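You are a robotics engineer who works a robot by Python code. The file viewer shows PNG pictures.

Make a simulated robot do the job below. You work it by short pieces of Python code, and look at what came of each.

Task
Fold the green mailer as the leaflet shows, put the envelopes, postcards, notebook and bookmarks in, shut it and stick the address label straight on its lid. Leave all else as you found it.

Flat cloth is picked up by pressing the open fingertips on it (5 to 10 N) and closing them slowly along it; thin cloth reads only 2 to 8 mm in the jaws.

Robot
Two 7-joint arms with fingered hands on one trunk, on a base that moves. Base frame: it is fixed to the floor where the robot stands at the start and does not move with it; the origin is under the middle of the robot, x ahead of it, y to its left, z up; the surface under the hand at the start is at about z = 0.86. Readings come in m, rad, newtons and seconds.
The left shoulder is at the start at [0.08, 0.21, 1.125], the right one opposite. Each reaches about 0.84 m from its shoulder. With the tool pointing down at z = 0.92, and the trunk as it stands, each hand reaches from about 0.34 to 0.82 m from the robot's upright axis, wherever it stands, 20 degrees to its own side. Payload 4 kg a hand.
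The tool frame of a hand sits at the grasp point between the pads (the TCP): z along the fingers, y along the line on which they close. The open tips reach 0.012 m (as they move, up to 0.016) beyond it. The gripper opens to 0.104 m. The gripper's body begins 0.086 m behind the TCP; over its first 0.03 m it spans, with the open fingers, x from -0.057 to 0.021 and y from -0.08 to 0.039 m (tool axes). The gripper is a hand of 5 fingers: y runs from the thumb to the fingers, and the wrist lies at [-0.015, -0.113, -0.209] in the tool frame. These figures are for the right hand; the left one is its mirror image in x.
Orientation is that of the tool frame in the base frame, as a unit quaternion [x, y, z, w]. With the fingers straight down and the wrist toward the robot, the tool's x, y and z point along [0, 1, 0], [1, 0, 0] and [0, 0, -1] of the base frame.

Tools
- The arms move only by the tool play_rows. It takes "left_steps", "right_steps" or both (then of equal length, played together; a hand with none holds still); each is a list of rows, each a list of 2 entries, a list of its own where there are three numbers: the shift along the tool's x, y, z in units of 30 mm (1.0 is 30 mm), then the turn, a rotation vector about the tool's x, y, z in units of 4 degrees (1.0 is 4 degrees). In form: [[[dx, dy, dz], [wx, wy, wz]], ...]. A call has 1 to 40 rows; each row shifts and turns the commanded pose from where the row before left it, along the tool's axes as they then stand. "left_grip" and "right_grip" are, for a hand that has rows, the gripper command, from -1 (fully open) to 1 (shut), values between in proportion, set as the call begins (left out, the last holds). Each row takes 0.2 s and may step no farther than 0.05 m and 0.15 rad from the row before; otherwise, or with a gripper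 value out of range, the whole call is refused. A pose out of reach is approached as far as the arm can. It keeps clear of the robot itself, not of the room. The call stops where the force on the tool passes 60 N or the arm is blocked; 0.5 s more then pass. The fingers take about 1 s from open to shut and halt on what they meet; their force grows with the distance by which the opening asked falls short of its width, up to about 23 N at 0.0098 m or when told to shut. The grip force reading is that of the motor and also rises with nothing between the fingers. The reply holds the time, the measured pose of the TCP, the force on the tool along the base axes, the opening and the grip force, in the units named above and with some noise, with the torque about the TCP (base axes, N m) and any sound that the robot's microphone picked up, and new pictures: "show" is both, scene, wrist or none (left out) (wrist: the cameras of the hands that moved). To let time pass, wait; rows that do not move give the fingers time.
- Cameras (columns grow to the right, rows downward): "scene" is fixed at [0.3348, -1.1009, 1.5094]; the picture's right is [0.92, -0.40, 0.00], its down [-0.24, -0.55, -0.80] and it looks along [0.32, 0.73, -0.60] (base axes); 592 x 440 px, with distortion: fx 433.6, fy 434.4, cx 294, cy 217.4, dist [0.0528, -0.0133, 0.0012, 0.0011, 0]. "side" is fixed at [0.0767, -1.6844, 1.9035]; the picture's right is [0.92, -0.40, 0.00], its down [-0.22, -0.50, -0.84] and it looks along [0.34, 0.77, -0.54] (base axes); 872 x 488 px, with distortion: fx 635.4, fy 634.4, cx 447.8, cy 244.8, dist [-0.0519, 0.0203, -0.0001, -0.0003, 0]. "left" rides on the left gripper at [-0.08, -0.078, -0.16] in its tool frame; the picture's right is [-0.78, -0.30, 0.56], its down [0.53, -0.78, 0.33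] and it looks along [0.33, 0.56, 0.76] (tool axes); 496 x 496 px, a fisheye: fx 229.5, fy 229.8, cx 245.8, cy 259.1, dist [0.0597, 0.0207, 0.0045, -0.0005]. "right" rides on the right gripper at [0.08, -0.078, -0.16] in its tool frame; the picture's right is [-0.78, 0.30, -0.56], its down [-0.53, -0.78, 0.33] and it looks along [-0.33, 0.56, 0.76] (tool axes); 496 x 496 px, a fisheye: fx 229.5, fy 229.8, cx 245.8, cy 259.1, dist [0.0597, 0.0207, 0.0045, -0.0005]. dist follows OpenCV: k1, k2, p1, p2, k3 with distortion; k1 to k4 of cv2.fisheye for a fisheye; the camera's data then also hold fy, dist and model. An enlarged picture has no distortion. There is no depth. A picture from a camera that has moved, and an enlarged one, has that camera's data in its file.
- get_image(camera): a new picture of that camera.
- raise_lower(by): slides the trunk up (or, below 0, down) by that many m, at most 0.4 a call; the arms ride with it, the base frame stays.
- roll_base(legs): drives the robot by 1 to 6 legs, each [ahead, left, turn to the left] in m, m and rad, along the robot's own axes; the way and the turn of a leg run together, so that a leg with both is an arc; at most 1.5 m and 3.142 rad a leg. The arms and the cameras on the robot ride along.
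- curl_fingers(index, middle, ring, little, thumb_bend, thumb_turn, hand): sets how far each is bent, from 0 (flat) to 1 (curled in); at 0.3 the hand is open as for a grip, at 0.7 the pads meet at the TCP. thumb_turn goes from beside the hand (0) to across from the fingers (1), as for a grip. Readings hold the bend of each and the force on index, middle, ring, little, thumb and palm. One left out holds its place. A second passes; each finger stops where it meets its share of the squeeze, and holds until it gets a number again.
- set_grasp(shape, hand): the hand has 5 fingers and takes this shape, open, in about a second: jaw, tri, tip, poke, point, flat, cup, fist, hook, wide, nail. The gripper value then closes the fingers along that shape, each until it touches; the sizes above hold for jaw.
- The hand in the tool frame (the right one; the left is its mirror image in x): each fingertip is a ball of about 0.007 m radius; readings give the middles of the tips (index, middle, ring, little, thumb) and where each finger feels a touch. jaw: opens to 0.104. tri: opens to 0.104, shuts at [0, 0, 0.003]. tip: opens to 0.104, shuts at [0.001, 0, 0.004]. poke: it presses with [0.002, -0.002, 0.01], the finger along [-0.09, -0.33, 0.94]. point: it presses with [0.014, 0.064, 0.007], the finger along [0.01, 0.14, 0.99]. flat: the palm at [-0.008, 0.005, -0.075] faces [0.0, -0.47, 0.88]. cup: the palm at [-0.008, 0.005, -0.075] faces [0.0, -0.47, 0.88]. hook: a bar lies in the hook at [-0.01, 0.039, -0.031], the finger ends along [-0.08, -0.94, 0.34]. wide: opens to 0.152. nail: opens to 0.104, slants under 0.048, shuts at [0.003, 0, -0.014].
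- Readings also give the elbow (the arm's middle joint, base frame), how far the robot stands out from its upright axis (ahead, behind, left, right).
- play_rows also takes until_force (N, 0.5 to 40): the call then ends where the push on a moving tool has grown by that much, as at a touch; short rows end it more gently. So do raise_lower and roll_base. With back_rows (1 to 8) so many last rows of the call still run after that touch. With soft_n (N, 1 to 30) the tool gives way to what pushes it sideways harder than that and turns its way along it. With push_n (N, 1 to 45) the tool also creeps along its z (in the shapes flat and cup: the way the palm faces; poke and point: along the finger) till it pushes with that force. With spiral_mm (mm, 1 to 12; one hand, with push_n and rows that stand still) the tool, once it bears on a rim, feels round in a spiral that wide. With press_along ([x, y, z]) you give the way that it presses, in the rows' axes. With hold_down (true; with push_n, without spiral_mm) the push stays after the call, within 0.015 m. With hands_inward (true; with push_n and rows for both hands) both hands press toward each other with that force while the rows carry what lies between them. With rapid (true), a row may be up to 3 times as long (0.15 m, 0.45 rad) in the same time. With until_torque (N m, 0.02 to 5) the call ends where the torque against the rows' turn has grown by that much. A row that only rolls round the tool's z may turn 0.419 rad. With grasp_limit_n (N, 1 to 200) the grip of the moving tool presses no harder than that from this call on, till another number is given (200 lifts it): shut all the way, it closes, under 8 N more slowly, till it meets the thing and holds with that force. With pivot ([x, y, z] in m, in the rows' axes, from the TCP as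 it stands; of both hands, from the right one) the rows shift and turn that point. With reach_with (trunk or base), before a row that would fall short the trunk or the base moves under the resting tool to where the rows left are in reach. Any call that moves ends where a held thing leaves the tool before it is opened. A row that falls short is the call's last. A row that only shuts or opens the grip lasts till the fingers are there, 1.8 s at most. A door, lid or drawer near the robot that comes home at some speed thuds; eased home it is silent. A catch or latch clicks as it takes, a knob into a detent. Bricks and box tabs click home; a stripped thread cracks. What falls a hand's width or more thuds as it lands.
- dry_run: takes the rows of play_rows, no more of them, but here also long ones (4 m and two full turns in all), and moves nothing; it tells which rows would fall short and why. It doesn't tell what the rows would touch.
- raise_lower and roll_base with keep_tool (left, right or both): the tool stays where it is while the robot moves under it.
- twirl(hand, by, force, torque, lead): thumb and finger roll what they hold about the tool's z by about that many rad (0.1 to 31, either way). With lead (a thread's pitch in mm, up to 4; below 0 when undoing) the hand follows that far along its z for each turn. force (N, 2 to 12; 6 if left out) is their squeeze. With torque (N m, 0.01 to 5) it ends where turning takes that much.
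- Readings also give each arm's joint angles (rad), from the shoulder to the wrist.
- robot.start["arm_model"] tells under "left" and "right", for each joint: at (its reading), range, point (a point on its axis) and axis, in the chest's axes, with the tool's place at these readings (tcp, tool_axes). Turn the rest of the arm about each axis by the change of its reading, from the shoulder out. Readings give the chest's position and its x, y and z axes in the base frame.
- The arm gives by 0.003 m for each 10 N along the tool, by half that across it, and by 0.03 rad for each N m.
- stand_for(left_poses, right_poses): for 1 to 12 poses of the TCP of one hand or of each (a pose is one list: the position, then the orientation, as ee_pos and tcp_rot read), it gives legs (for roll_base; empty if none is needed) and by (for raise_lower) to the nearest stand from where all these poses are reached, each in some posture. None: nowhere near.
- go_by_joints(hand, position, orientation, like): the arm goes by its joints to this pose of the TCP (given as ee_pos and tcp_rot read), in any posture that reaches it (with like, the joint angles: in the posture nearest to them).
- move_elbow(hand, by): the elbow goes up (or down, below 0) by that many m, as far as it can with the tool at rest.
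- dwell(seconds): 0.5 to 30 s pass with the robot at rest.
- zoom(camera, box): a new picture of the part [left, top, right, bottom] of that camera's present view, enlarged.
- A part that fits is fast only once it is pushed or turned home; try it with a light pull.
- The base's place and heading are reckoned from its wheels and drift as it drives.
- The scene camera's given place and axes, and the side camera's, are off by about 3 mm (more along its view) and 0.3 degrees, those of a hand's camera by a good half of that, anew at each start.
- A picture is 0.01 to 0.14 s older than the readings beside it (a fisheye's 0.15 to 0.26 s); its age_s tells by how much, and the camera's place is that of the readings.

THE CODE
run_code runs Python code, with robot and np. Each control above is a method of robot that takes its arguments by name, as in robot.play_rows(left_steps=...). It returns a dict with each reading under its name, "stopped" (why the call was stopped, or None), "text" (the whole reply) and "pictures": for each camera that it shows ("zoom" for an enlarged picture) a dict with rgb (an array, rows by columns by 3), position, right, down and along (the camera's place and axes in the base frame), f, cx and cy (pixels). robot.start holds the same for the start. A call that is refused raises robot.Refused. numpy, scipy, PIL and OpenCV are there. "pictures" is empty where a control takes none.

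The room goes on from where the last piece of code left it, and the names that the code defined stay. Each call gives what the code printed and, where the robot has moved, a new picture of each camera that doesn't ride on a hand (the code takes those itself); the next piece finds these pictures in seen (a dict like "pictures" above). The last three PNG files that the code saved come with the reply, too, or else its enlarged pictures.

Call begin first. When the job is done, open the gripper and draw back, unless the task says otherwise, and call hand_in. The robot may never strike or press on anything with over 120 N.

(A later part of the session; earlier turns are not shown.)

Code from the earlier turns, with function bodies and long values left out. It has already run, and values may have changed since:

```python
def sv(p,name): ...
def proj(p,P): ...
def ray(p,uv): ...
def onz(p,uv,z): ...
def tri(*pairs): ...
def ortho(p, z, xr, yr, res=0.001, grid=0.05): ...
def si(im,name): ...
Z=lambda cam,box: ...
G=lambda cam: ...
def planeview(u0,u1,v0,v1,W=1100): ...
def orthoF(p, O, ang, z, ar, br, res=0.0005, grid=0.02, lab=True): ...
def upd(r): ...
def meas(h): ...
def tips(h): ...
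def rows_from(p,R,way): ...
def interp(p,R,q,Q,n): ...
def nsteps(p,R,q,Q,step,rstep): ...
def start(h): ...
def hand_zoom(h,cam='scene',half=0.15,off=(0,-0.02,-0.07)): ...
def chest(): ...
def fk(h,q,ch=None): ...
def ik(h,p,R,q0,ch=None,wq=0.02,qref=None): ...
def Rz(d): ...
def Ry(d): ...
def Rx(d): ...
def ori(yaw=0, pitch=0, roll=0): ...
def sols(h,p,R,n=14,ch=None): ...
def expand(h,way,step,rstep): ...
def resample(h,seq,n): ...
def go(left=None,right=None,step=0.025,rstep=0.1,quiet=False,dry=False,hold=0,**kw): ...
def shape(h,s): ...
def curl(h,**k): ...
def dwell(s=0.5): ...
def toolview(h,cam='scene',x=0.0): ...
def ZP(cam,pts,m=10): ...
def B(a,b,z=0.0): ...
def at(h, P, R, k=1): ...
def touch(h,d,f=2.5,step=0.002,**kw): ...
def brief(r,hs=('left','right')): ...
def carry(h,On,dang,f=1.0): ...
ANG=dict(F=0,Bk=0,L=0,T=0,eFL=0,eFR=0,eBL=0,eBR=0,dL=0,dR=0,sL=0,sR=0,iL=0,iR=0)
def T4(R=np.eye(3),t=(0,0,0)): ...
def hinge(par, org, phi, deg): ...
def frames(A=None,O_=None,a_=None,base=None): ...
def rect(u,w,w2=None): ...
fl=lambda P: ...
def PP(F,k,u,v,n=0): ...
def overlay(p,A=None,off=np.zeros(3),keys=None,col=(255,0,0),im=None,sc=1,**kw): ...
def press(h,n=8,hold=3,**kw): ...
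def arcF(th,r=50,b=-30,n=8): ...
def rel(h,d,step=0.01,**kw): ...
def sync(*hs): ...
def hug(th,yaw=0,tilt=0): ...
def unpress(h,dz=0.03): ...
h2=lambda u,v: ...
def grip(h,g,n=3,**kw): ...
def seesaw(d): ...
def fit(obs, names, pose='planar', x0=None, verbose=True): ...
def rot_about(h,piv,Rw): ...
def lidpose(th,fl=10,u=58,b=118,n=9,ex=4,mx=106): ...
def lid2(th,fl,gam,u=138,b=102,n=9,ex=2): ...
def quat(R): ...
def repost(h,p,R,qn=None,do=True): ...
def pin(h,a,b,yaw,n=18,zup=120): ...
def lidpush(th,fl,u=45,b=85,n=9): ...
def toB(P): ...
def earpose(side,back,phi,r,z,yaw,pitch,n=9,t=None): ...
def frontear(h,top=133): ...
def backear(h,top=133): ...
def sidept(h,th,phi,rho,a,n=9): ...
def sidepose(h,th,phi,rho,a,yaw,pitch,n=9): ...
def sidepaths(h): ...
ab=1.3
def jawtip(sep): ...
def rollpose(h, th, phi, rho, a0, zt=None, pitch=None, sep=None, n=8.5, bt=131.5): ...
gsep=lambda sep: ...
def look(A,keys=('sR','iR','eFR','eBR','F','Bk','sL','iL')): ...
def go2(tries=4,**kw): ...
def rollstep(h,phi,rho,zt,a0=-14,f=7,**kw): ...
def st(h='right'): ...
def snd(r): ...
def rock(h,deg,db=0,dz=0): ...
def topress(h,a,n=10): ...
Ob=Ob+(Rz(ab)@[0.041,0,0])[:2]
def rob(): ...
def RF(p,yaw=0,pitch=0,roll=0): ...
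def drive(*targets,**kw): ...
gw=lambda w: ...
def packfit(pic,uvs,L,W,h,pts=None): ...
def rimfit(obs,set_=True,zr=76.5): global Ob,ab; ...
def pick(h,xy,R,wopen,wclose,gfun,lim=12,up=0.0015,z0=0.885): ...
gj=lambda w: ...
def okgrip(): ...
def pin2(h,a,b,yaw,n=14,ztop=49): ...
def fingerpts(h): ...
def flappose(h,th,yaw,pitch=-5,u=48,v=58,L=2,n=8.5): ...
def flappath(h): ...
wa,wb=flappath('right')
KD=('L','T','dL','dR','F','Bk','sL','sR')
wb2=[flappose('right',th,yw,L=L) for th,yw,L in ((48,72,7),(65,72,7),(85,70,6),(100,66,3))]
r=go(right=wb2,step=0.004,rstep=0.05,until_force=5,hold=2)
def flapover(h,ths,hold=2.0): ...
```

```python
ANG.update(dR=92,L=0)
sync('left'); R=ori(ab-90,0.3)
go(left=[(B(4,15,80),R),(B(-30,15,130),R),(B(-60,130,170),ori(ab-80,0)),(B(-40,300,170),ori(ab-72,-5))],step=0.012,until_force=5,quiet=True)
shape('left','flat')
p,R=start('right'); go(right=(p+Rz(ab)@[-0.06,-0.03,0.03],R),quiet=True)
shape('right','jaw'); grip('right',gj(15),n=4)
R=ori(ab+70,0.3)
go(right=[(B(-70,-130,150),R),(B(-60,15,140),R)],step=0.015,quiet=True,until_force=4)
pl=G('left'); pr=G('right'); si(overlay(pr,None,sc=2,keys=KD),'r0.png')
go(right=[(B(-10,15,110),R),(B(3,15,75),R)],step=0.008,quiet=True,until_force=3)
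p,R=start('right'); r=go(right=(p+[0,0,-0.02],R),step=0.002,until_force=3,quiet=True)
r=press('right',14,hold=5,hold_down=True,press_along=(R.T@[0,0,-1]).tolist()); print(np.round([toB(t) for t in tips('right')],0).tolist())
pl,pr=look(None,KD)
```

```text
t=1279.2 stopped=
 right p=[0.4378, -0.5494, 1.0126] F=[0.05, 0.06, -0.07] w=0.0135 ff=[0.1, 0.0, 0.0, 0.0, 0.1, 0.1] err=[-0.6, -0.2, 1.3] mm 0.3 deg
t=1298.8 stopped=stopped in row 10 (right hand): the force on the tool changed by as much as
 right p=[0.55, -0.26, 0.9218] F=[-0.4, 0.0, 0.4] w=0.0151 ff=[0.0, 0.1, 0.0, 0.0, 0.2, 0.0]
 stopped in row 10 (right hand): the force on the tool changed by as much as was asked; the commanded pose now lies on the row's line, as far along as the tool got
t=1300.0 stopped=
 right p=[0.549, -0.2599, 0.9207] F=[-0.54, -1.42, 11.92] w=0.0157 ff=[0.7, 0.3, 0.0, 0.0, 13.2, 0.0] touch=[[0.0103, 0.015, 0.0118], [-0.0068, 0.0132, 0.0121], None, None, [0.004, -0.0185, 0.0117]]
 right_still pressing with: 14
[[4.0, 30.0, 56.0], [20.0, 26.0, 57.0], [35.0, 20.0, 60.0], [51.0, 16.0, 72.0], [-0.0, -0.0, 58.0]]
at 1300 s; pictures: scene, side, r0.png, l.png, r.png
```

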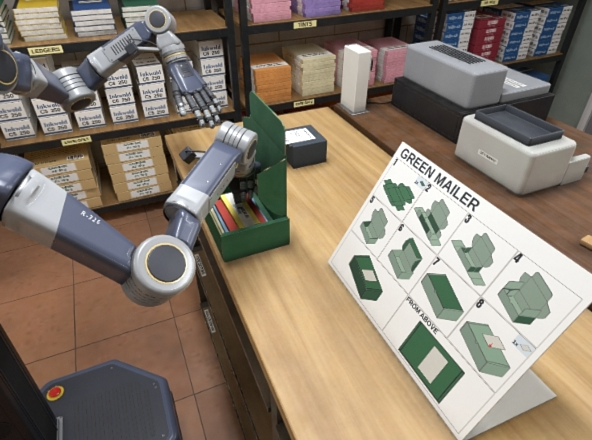

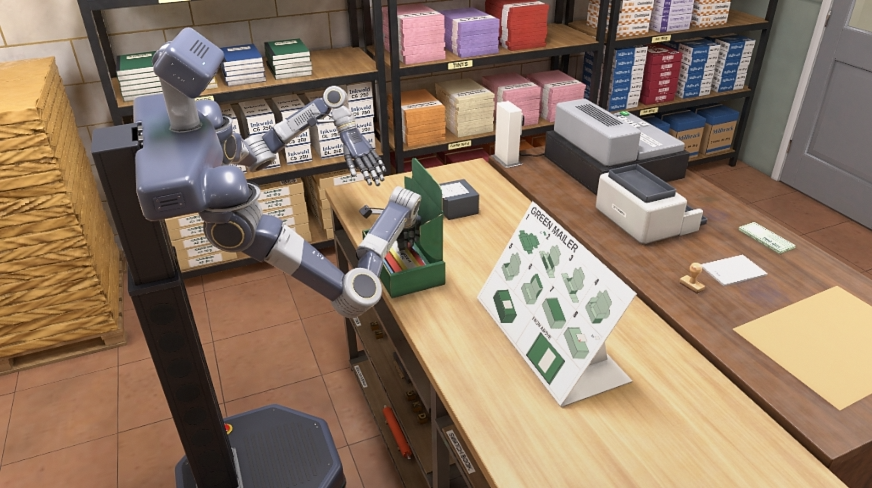

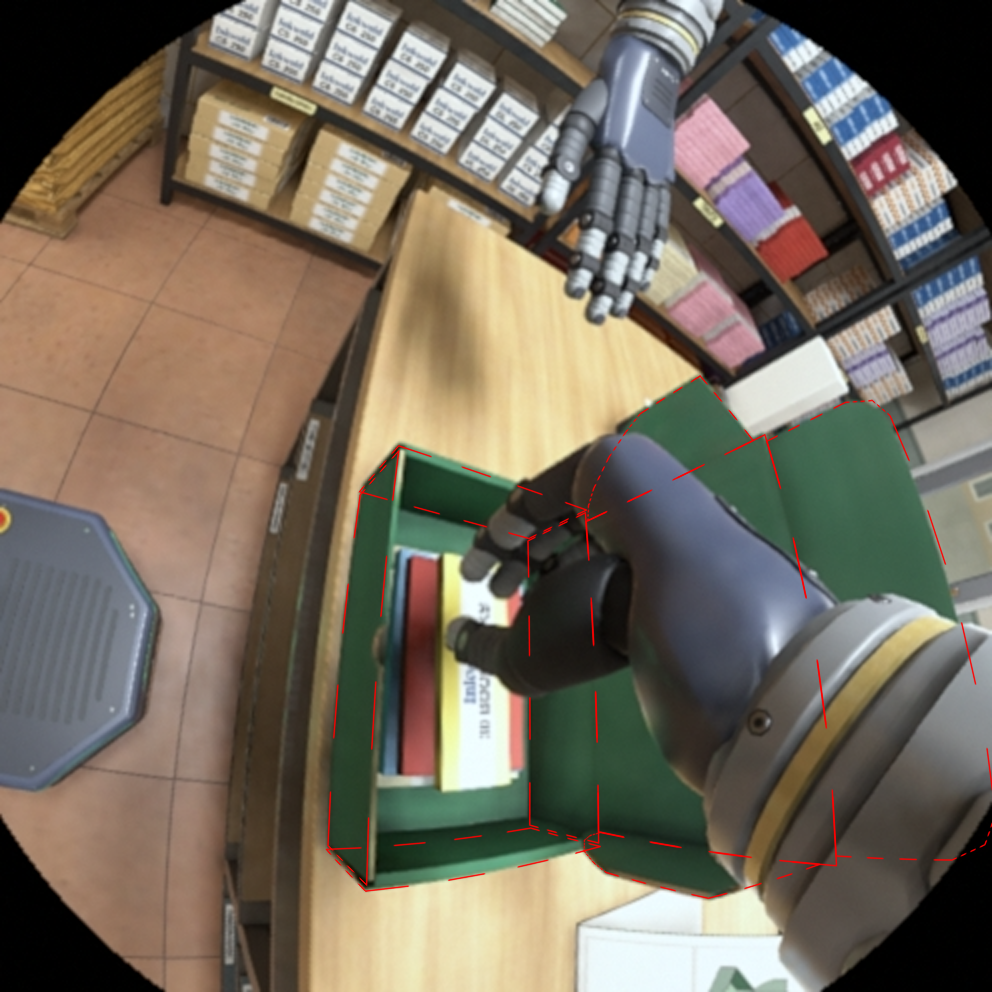

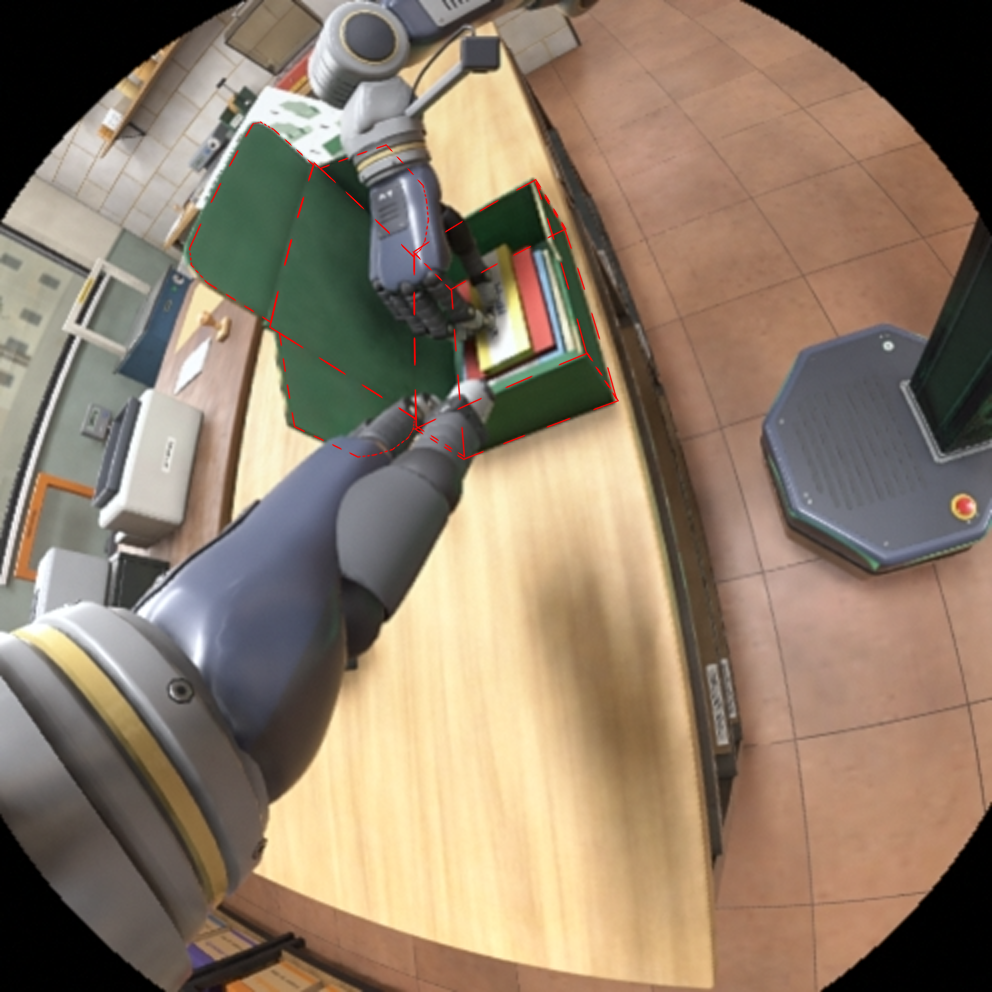

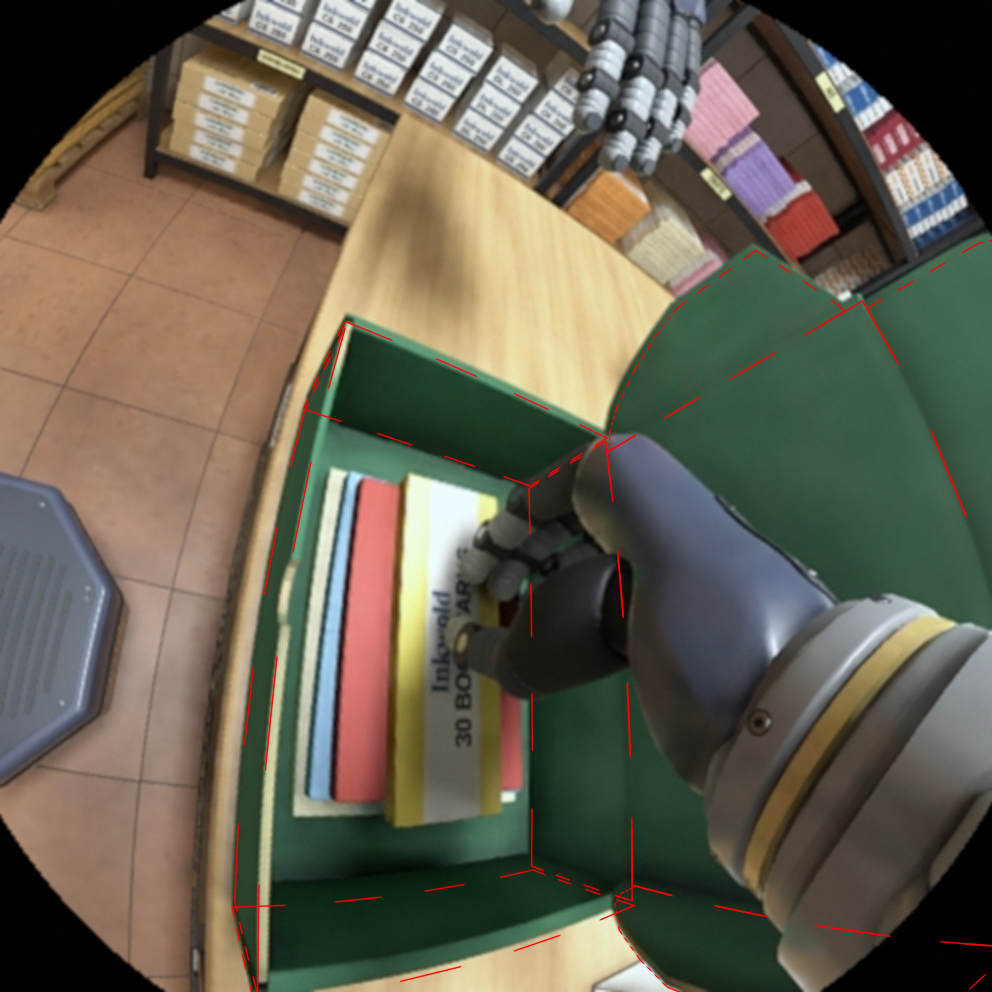

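```python
h='left'; sync(h)
p0,R=flappose(h,-1,72,L=0,n=24)
wa=[(p0+Rz(ab)@[-0.06,0.09,0.03],R),(p0+Rz(ab)@[-0.005,0.04,0.015],R),(p0,R)]
wb=[flappose(h,th,yw,L=L) for th,yw,L in ((0,72,0),(8,72,5),(25,72,8),(45,72,8))]
go(left=wa+wb,dry=True)
r=go(left=wa,step=0.012,until_force=4,quiet=True)
if not r['stopped']: r=go(left=wb,step=0.004,rstep=0.05,until_force=5,hold=2)
pl,pr=look({'dL':42,'L':9},KD)
```

```text
every row is in reach
left fingertips at the last pose, as now bent (base frame): [[0.593, -0.125, 0.989], [0.615, -0.128, 0.982], [0.635, -0.113, 0.987], [0.65, -0.087, 1.002], [0.553, -0.097, 1.014]]
t=1314.0 stopped=
 left p=[0.5762, -0.0272, 0.9713] F=[3.0, 1.38, -0.53] w=0.0000 ff=[3.2, 0.0, 0.0, 0.0, 0.0, 0.0] err=[1.0, -0.2, 0.1] mm 0.9 deg touch=[[-0.0168, 0.102, -0.0241], None, None, None, None]
 right_still pressing with: 14
at 1314 s; pictures: scene, side, l.png, r.png
```

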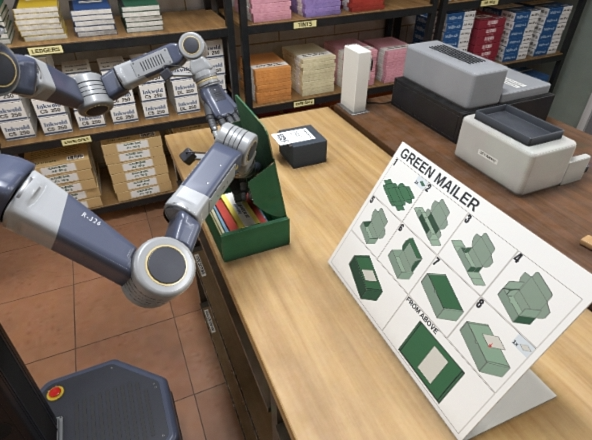

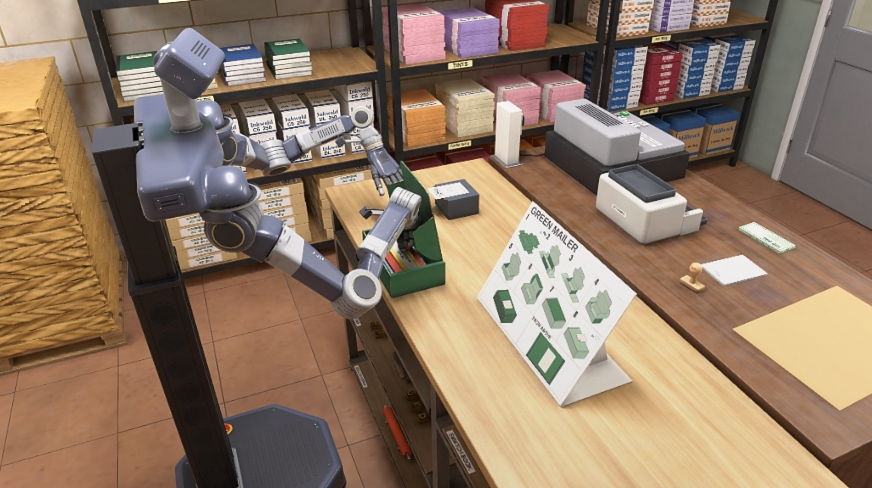

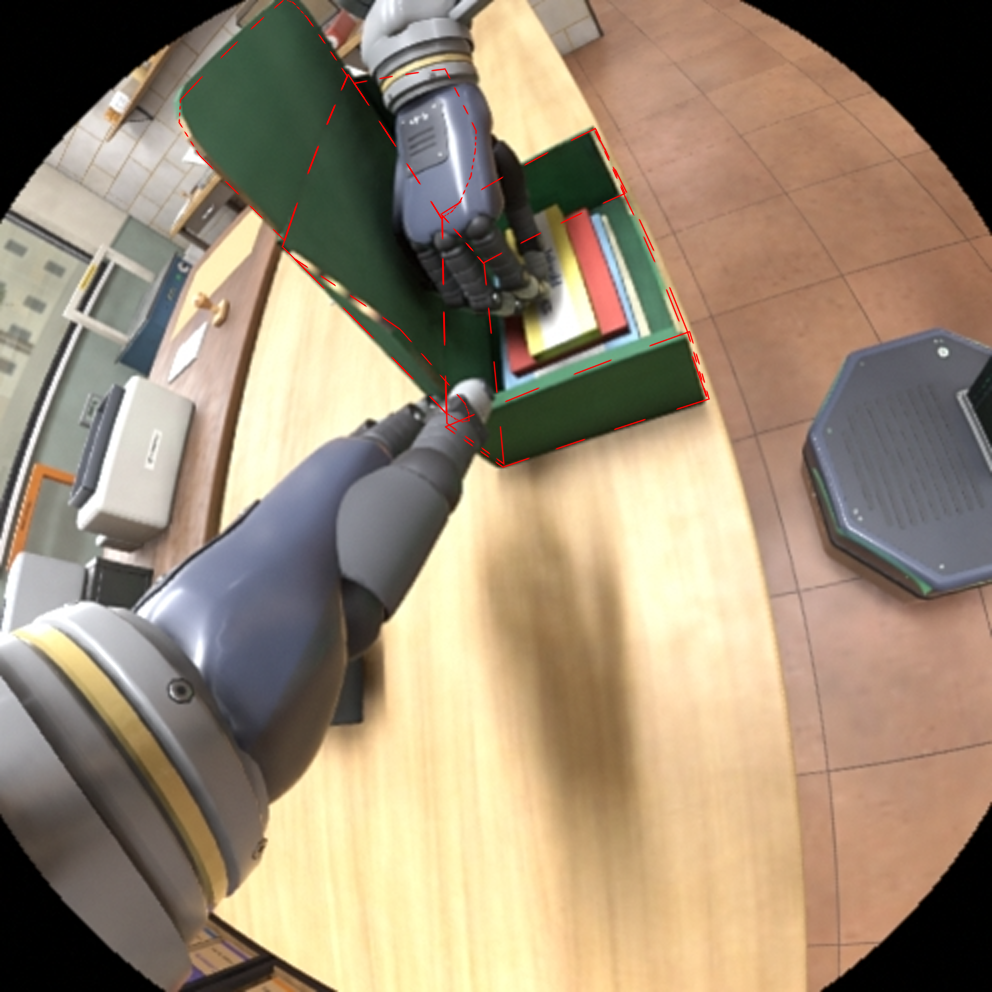

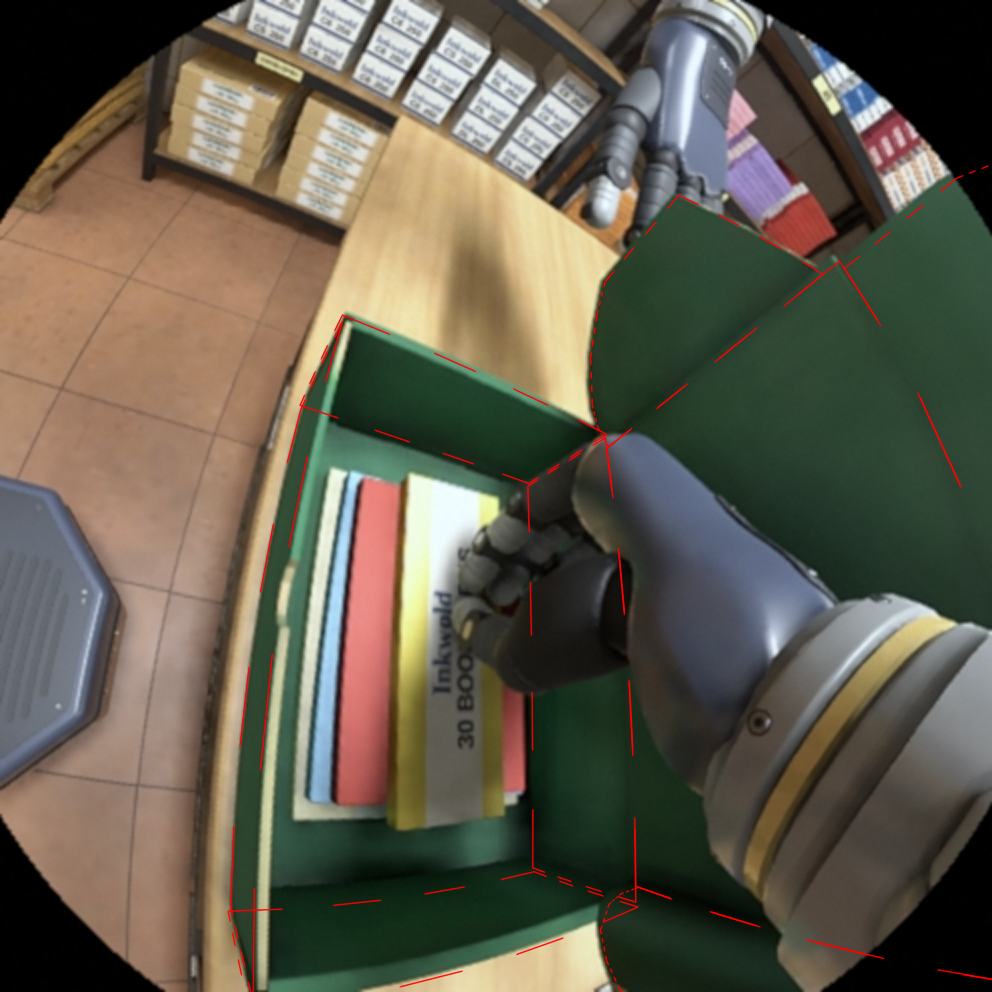

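```python
wb2=[flappose('left',th,yw,L=L) for th,yw,L in ((65,72,9),(85,70,7),(100,66,4))]
r=go(left=wb2,step=0.004,rstep=0.05,until_force=5,hold=1)
if not r['stopped']:
    def flapover(h,ths,L0=4,hold=2.0):
        w=[flappose(h,th,66-(th-100)*0.55,L=L0-(th-100)*0.15,u=46) for th in ths]
        r=go(**{h:w},step=0.003,rstep=0.05,until_force=5,hold=2); dwell(hold)
        s=1 if h=='left' else -1
        w=[flappose(h,th,66-max(th-100,0)*0.55,L=L0-2,u=46) for th in (105,85)]
        p,R=w[-1]; w.append((p+Rz(ab)@[-0.02,s*0.03,0.0],R))
        go(**{h:w},step=0.005,quiet=True,hold=2)
    flapover('left',(113,127))
pl,pr=look({'dL':95,'L':2},KD)
```

```text
t=1318.5 stopped=
 left p=[0.5231, -0.0695, 0.9805] F=[-0.9, 2.0, 0.5] w=0.0964 ff=[0.0, 1.5, 0.0, 0.1, 0.1, 0.1] err=[2.0, -0.8, 1.9] mm 0.2 deg touch=[None, [0.0055, 0.1157, -0.0206], None, None, None]
 right_still pressing with: 14
t=1322.2 stopped=
 left p=[0.5093, -0.1071, 0.983] F=[-0.96, 2.04, 0.2] w=0.0964 ff=[0.0, 2.0, 0.1, 0.1, 0.1, 0.0] err=[0.6, -0.9, 0.8] mm 0.2 deg touch=[None, [0.0067, 0.1143, -0.0194], None, None, None]
 right_still pressing with: 14
at 1329 s; pictures: scene, side, l.png, r.png
```

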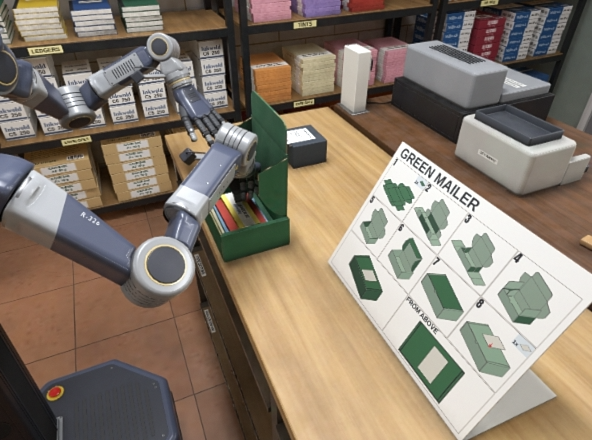

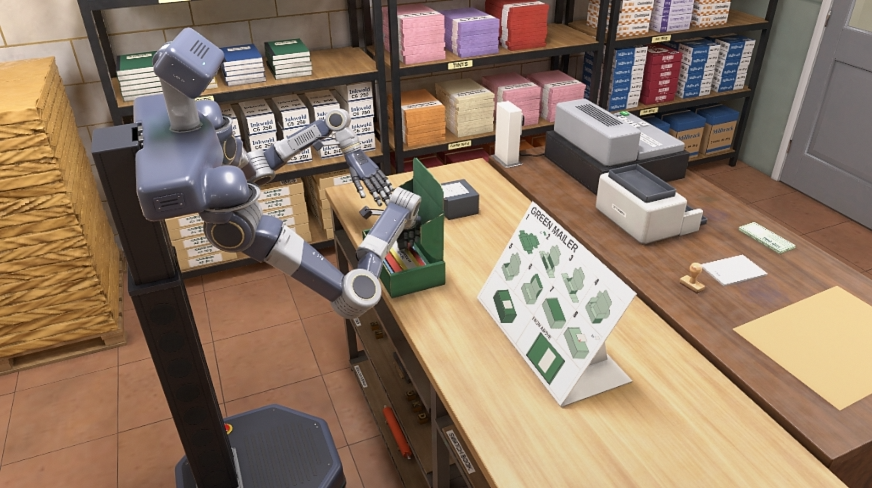

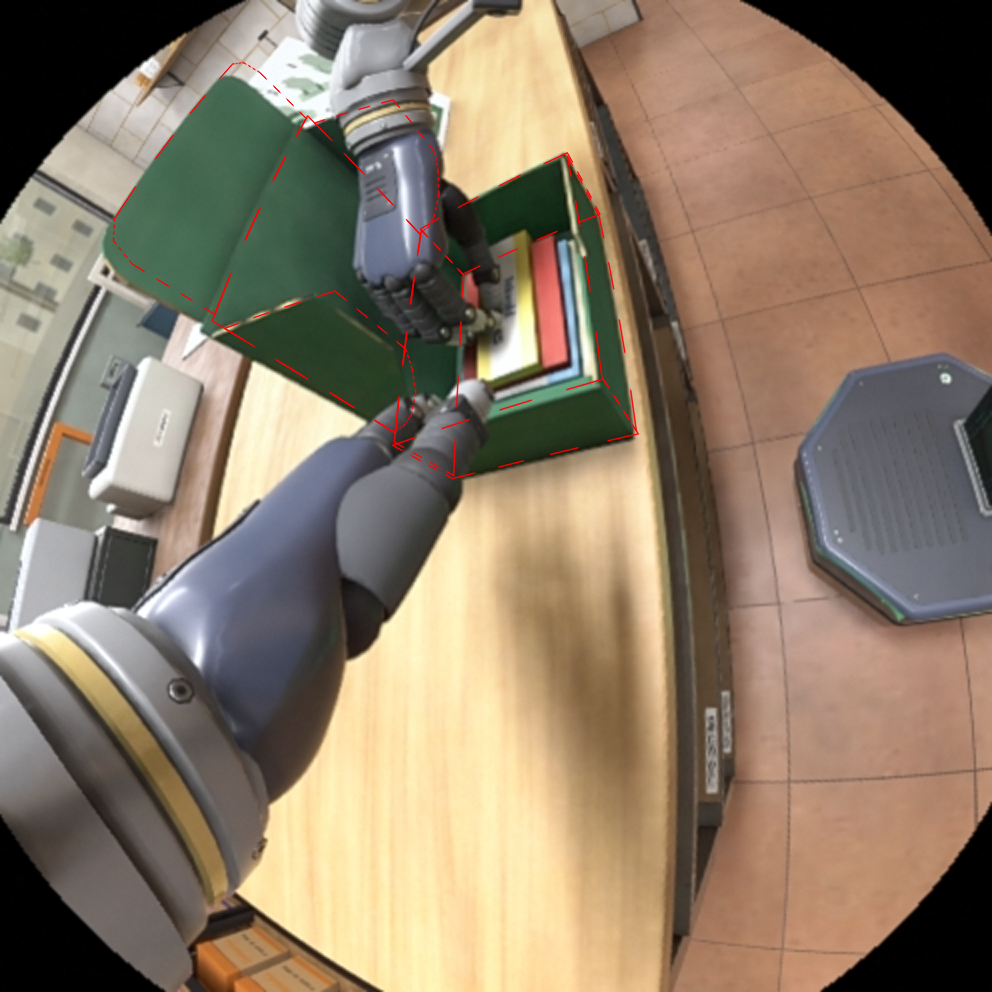

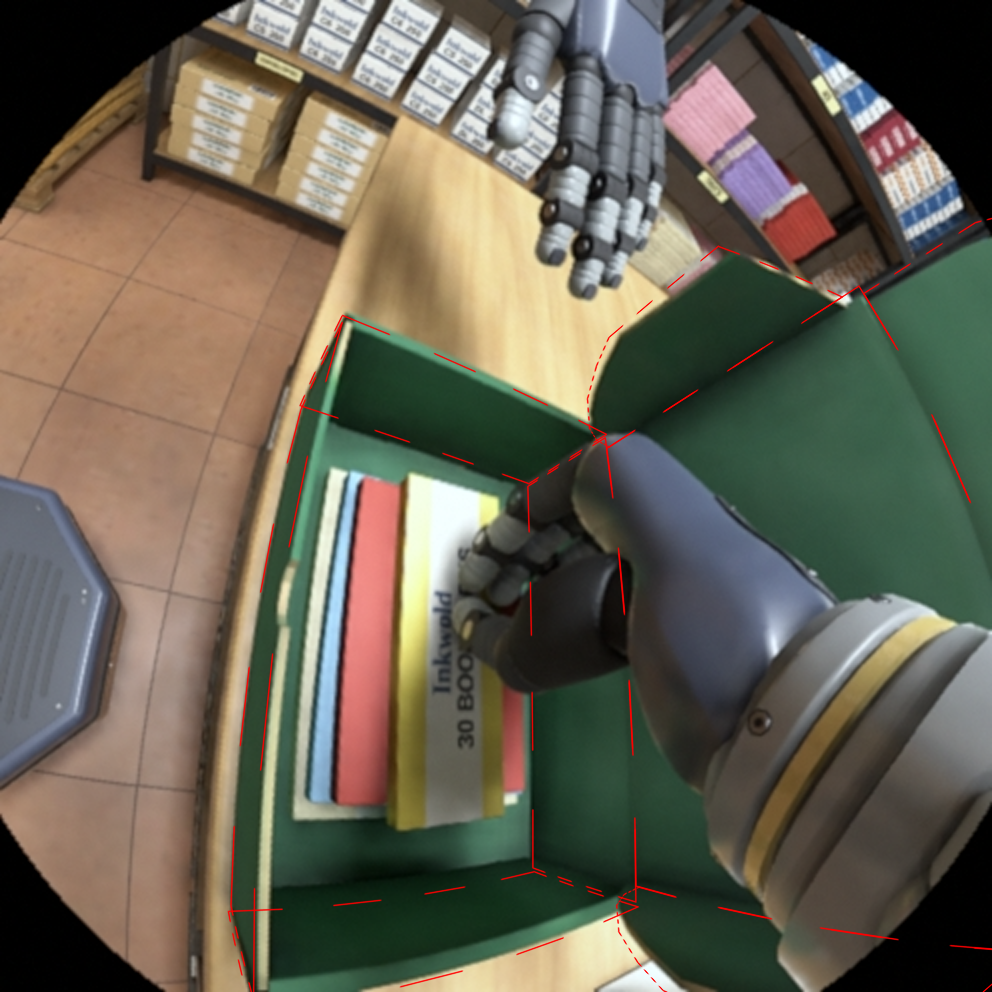

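```python
sync('right'); R=ori(ab+70,0.3)
go(right=[(B(2,15,80),R),(B(-15,15,110),R),(B(-65,15,140),R),(B(-90,-110,150),ori(ab+45,15))],step=0.01,until_force=4,quiet=True)
p,R=start('left'); go(left=(p+Rz(ab)@[-0.05,0.03,0.03],R),quiet=True); shape('left','jaw')
go(left=(B(-90,150,150),ori(ab-45,15)),right=(B(-90,-150,150),ori(ab+45,15)),hold=2,right_grip=-1,left_grip=-1)
ANG.update(dL=93,L=-1)
pl,pr=look(None,KD)
print(toB(np.array(pl['position'])),toB(np.array(pr['position'])))
```

```text
t=1343.7 stopped=
 left p=[0.4585, -0.1235, 1.0121] F=[-0.23, -0.05, 0.14] w=0.1029 ff=[0.0, 0.0, 0.0, 0.0, 0.1, 0.0] err=[0.3, -1.3, 2.1] mm 0.3 deg
 right p=[0.4489, -0.4227, 1.0034] F=[-0.03, 0.0, -0.03] w=0.0967 ff=[0.0, 0.0, 0.0, 0.1, 0.0, 0.1] err=[-0.9, -0.7, -6.6] mm 0.1 deg
[-228.5  174.3  285. ] [-228.7 -176.4  278.2]
at 1344 s; pictures: scene, side, l.png, r.png
```

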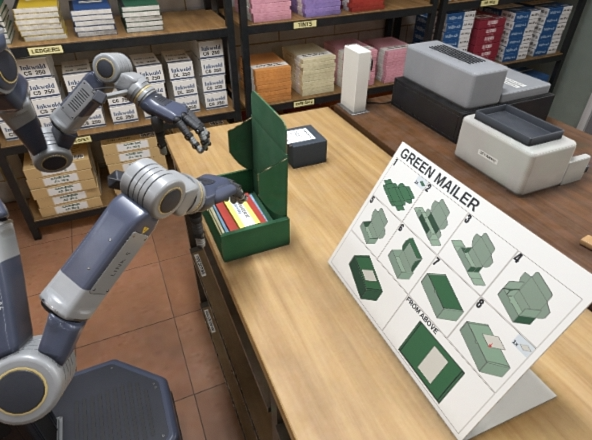

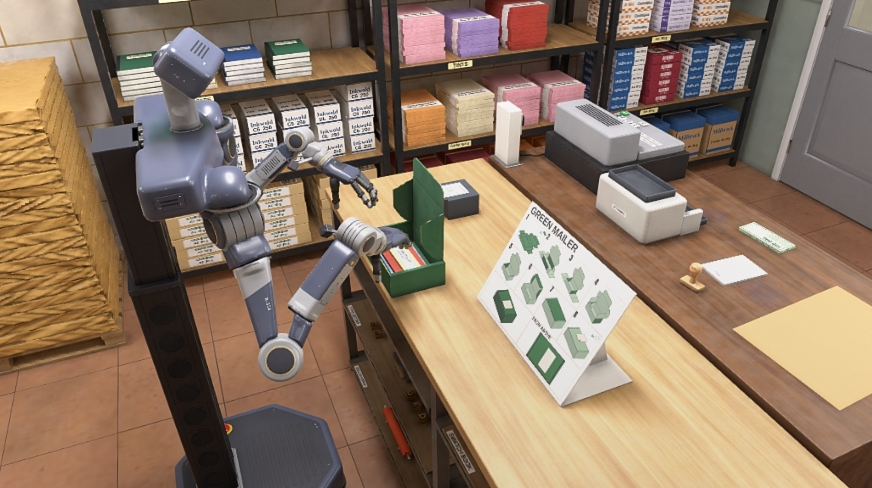

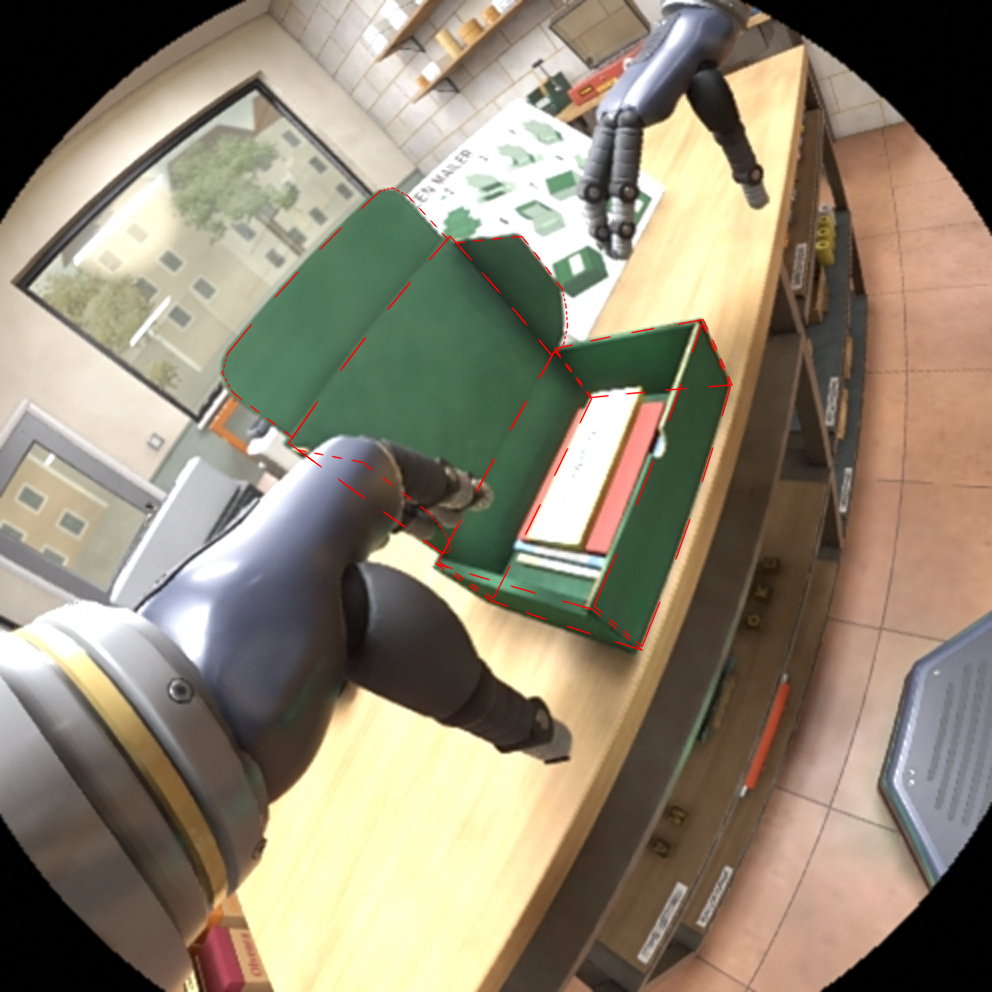

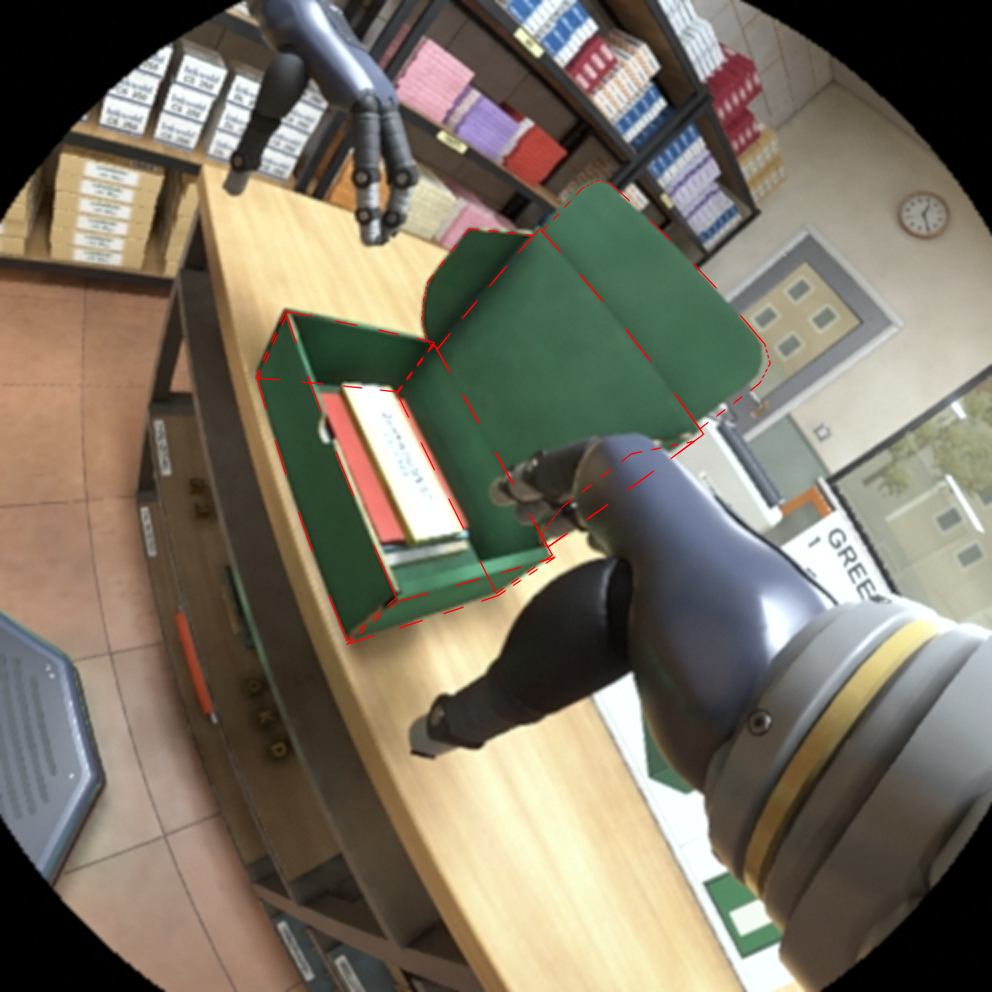

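```python
sync()
go(right=(B(-90,-230,150),ori(ab+60,5)),left=(B(-45,34,130),ori(ab-90,0)),hold=3,quiet=True)
zl=ZP('left',[B(15,112,200),B(78,112,226),B(0,125,75),B(0,100,75),B(-30,112,75)],m=8); print(toB(np.array(zl['position'])))
si(overlay(zl,None,sc=2,keys=['dL','iL','sL']),'a.png')
go(left=(B(-90,230,150),ori(ab-60,5)),quiet=True)
go(right=(B(-45,-34,130),ori(ab+90,0)),hold=3,quiet=True)
zr=ZP('right',[B(15,-112,200),B(78,-112,226),B(0,-125,75),B(0,-100,75),B(-30,-112,75)],m=8); print(toB(np.array(zr['position'])))
si(overlay(zr,None,sc=2,keys=['dR','iR','sR']),'b.png')
```

```text
[-124.2  111.8  288.8]
[-124.9 -111.5  288.8]
at 1355 s; pictures: scene, side, a.png, b.png
```

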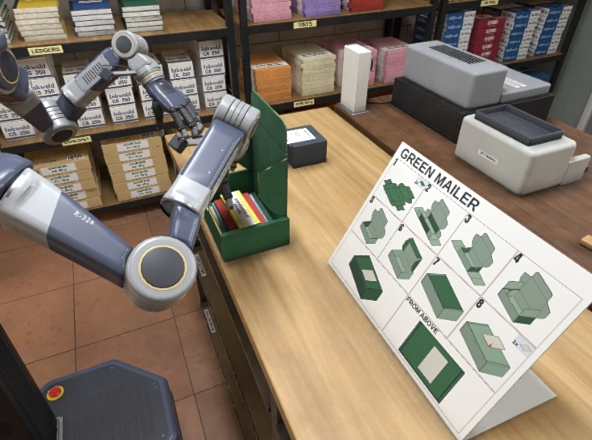

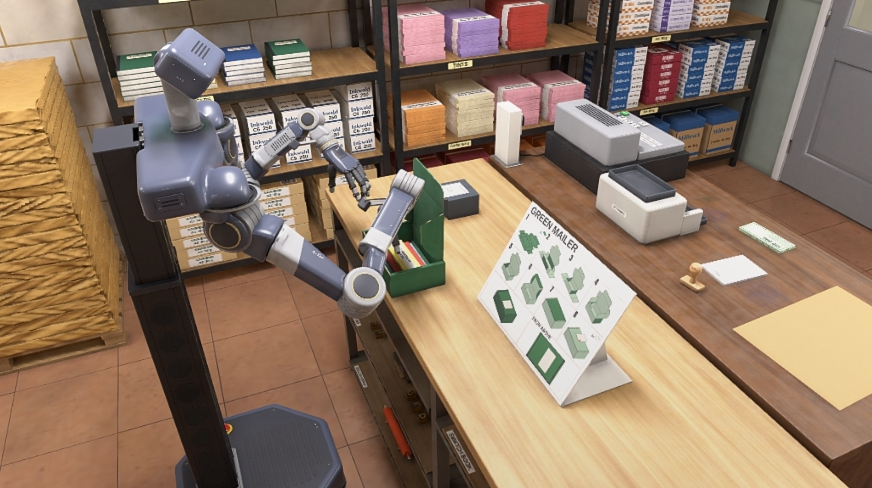

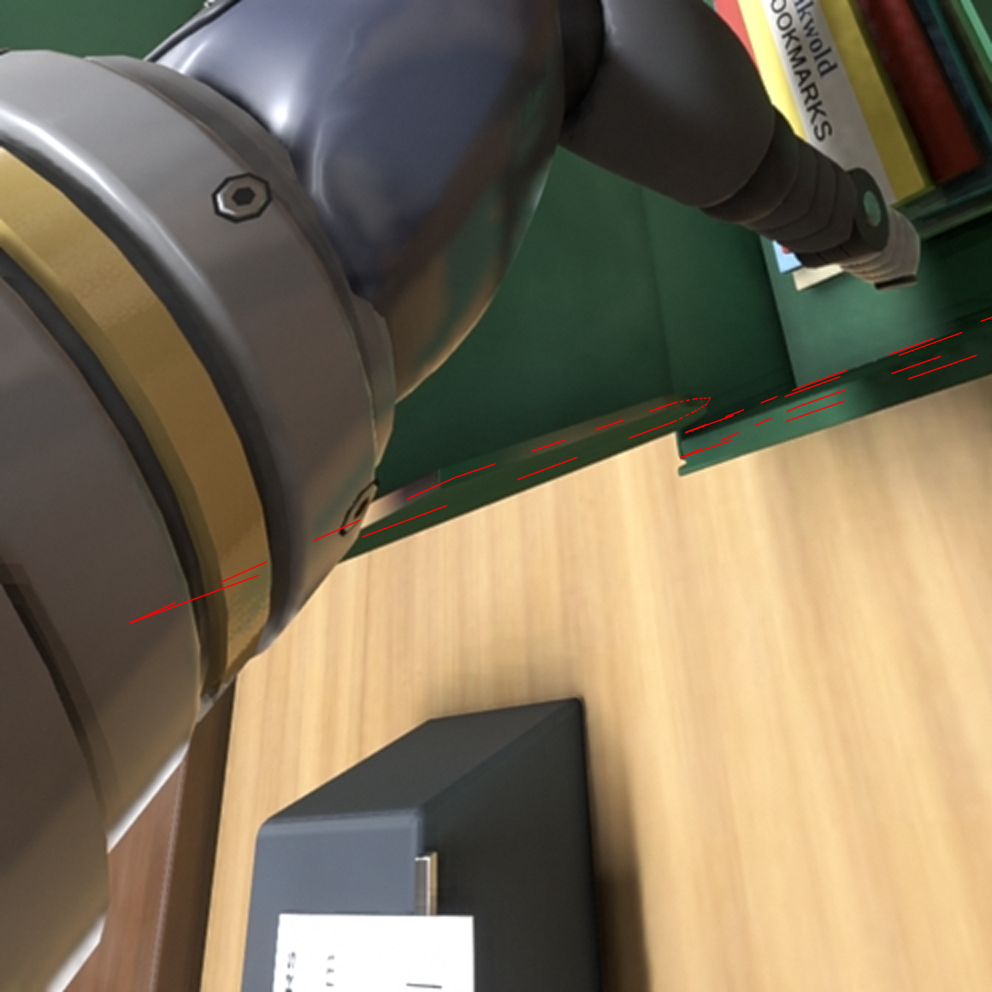

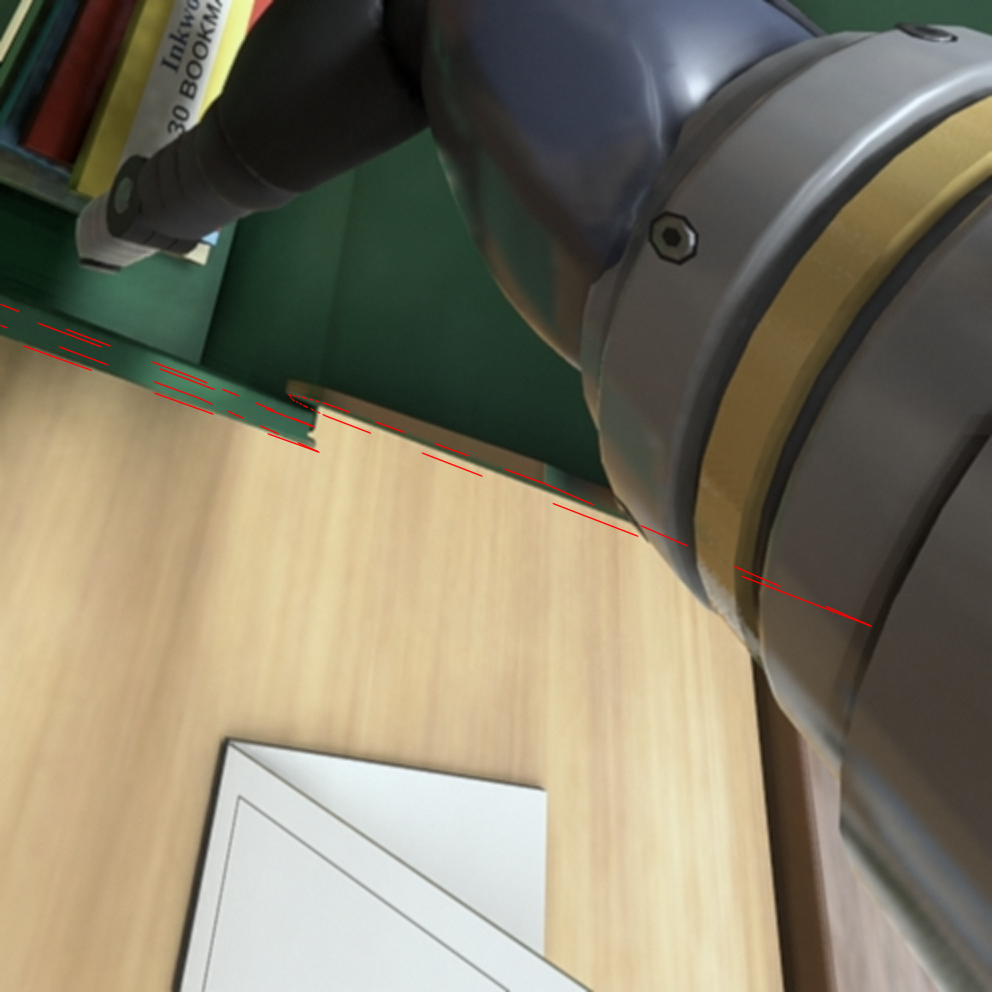

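```python
Ob=Ob+(Rz(ab)@[0,0.002,0])[:2]; ANG.update(dL=95,dR=91.5)
go(right=(B(-110,-240,150),ori(ab+55,15)),quiet=True)
RL=ori(ab-87,0); tmid=np.array([-0.003,0,0.003])
def tuckpt(lam,tau,u,b=0,n=9): return PP(frames({'L':90-lam,'T':tau}),'T',u,b,-n)
def lidhand(lam,tau=4,u=50,n=9): return at('left',tuckpt(lam,tau,u,0,n),RL,tmid)
p0=lidhand(91,0,n=24)[0]
wa=[(B(0,260,260),RL),(p0+Rz(ab)@[0,0.215,0],RL),(p0,RL)]
wb=[lidhand(l) for l in (91,80,70,60,50)]
go(left=wa+wb+[lidhand(l) for l in (40,30,20,12)],dry=True)
```

```text
every row is in reach
left fingertips at the last pose, as now bent (base frame): [[0.425, -0.327, 0.98], [0.442, -0.328, 0.979], [0.459, -0.329, 0.983], [0.474, -0.324, 1.001], [0.428, -0.21, 0.98]]
at 1360 s; pictures: scene, side
```

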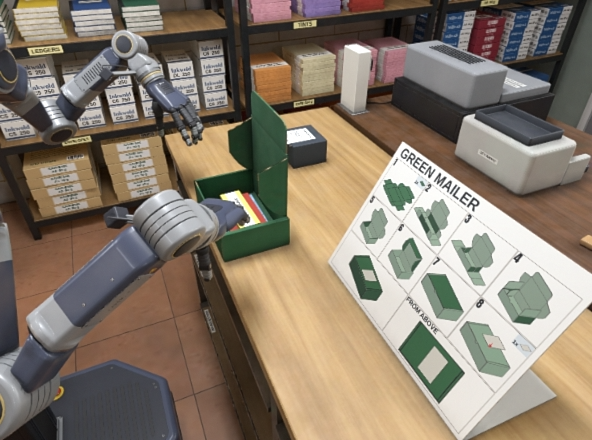

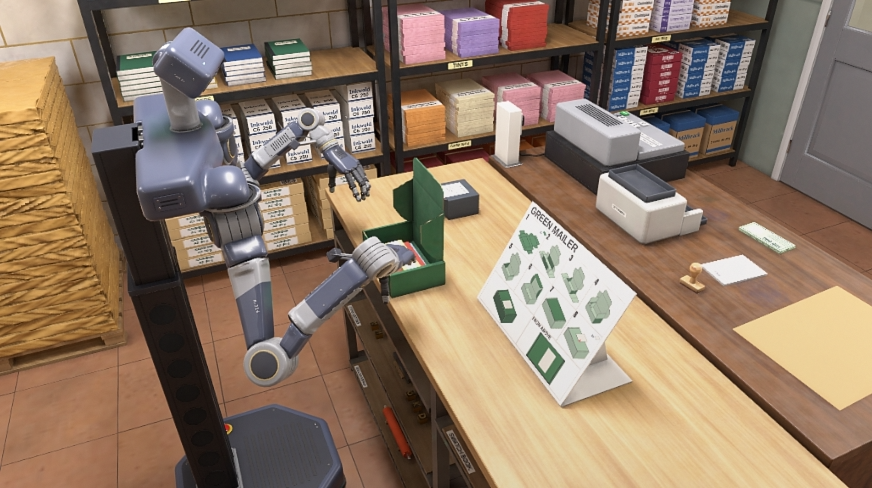

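```python
r=go(left=wa,step=0.015,until_force=4,quiet=True)
if not r['stopped']: r=go(left=wb,step=0.006,until_force=3,hold=2)
pl,pr=look({'L':40,'T':4},KD)
```

```text
t=1389.2 stopped=
 left p=[0.4995, -0.2694, 1.0939] F=[1.14, -0.38, 0.81] w=0.0939 ff=[1.3, 0.0, 0.0, 0.0, 0.1, 0.1] err=[-0.3, 1.8, -1.0] mm 0.5 deg touch=[[-0.0093, 0.0538, 0.0111], None, None, None, None]
at 1389 s; pictures: scene, side, l.png, r.png
```

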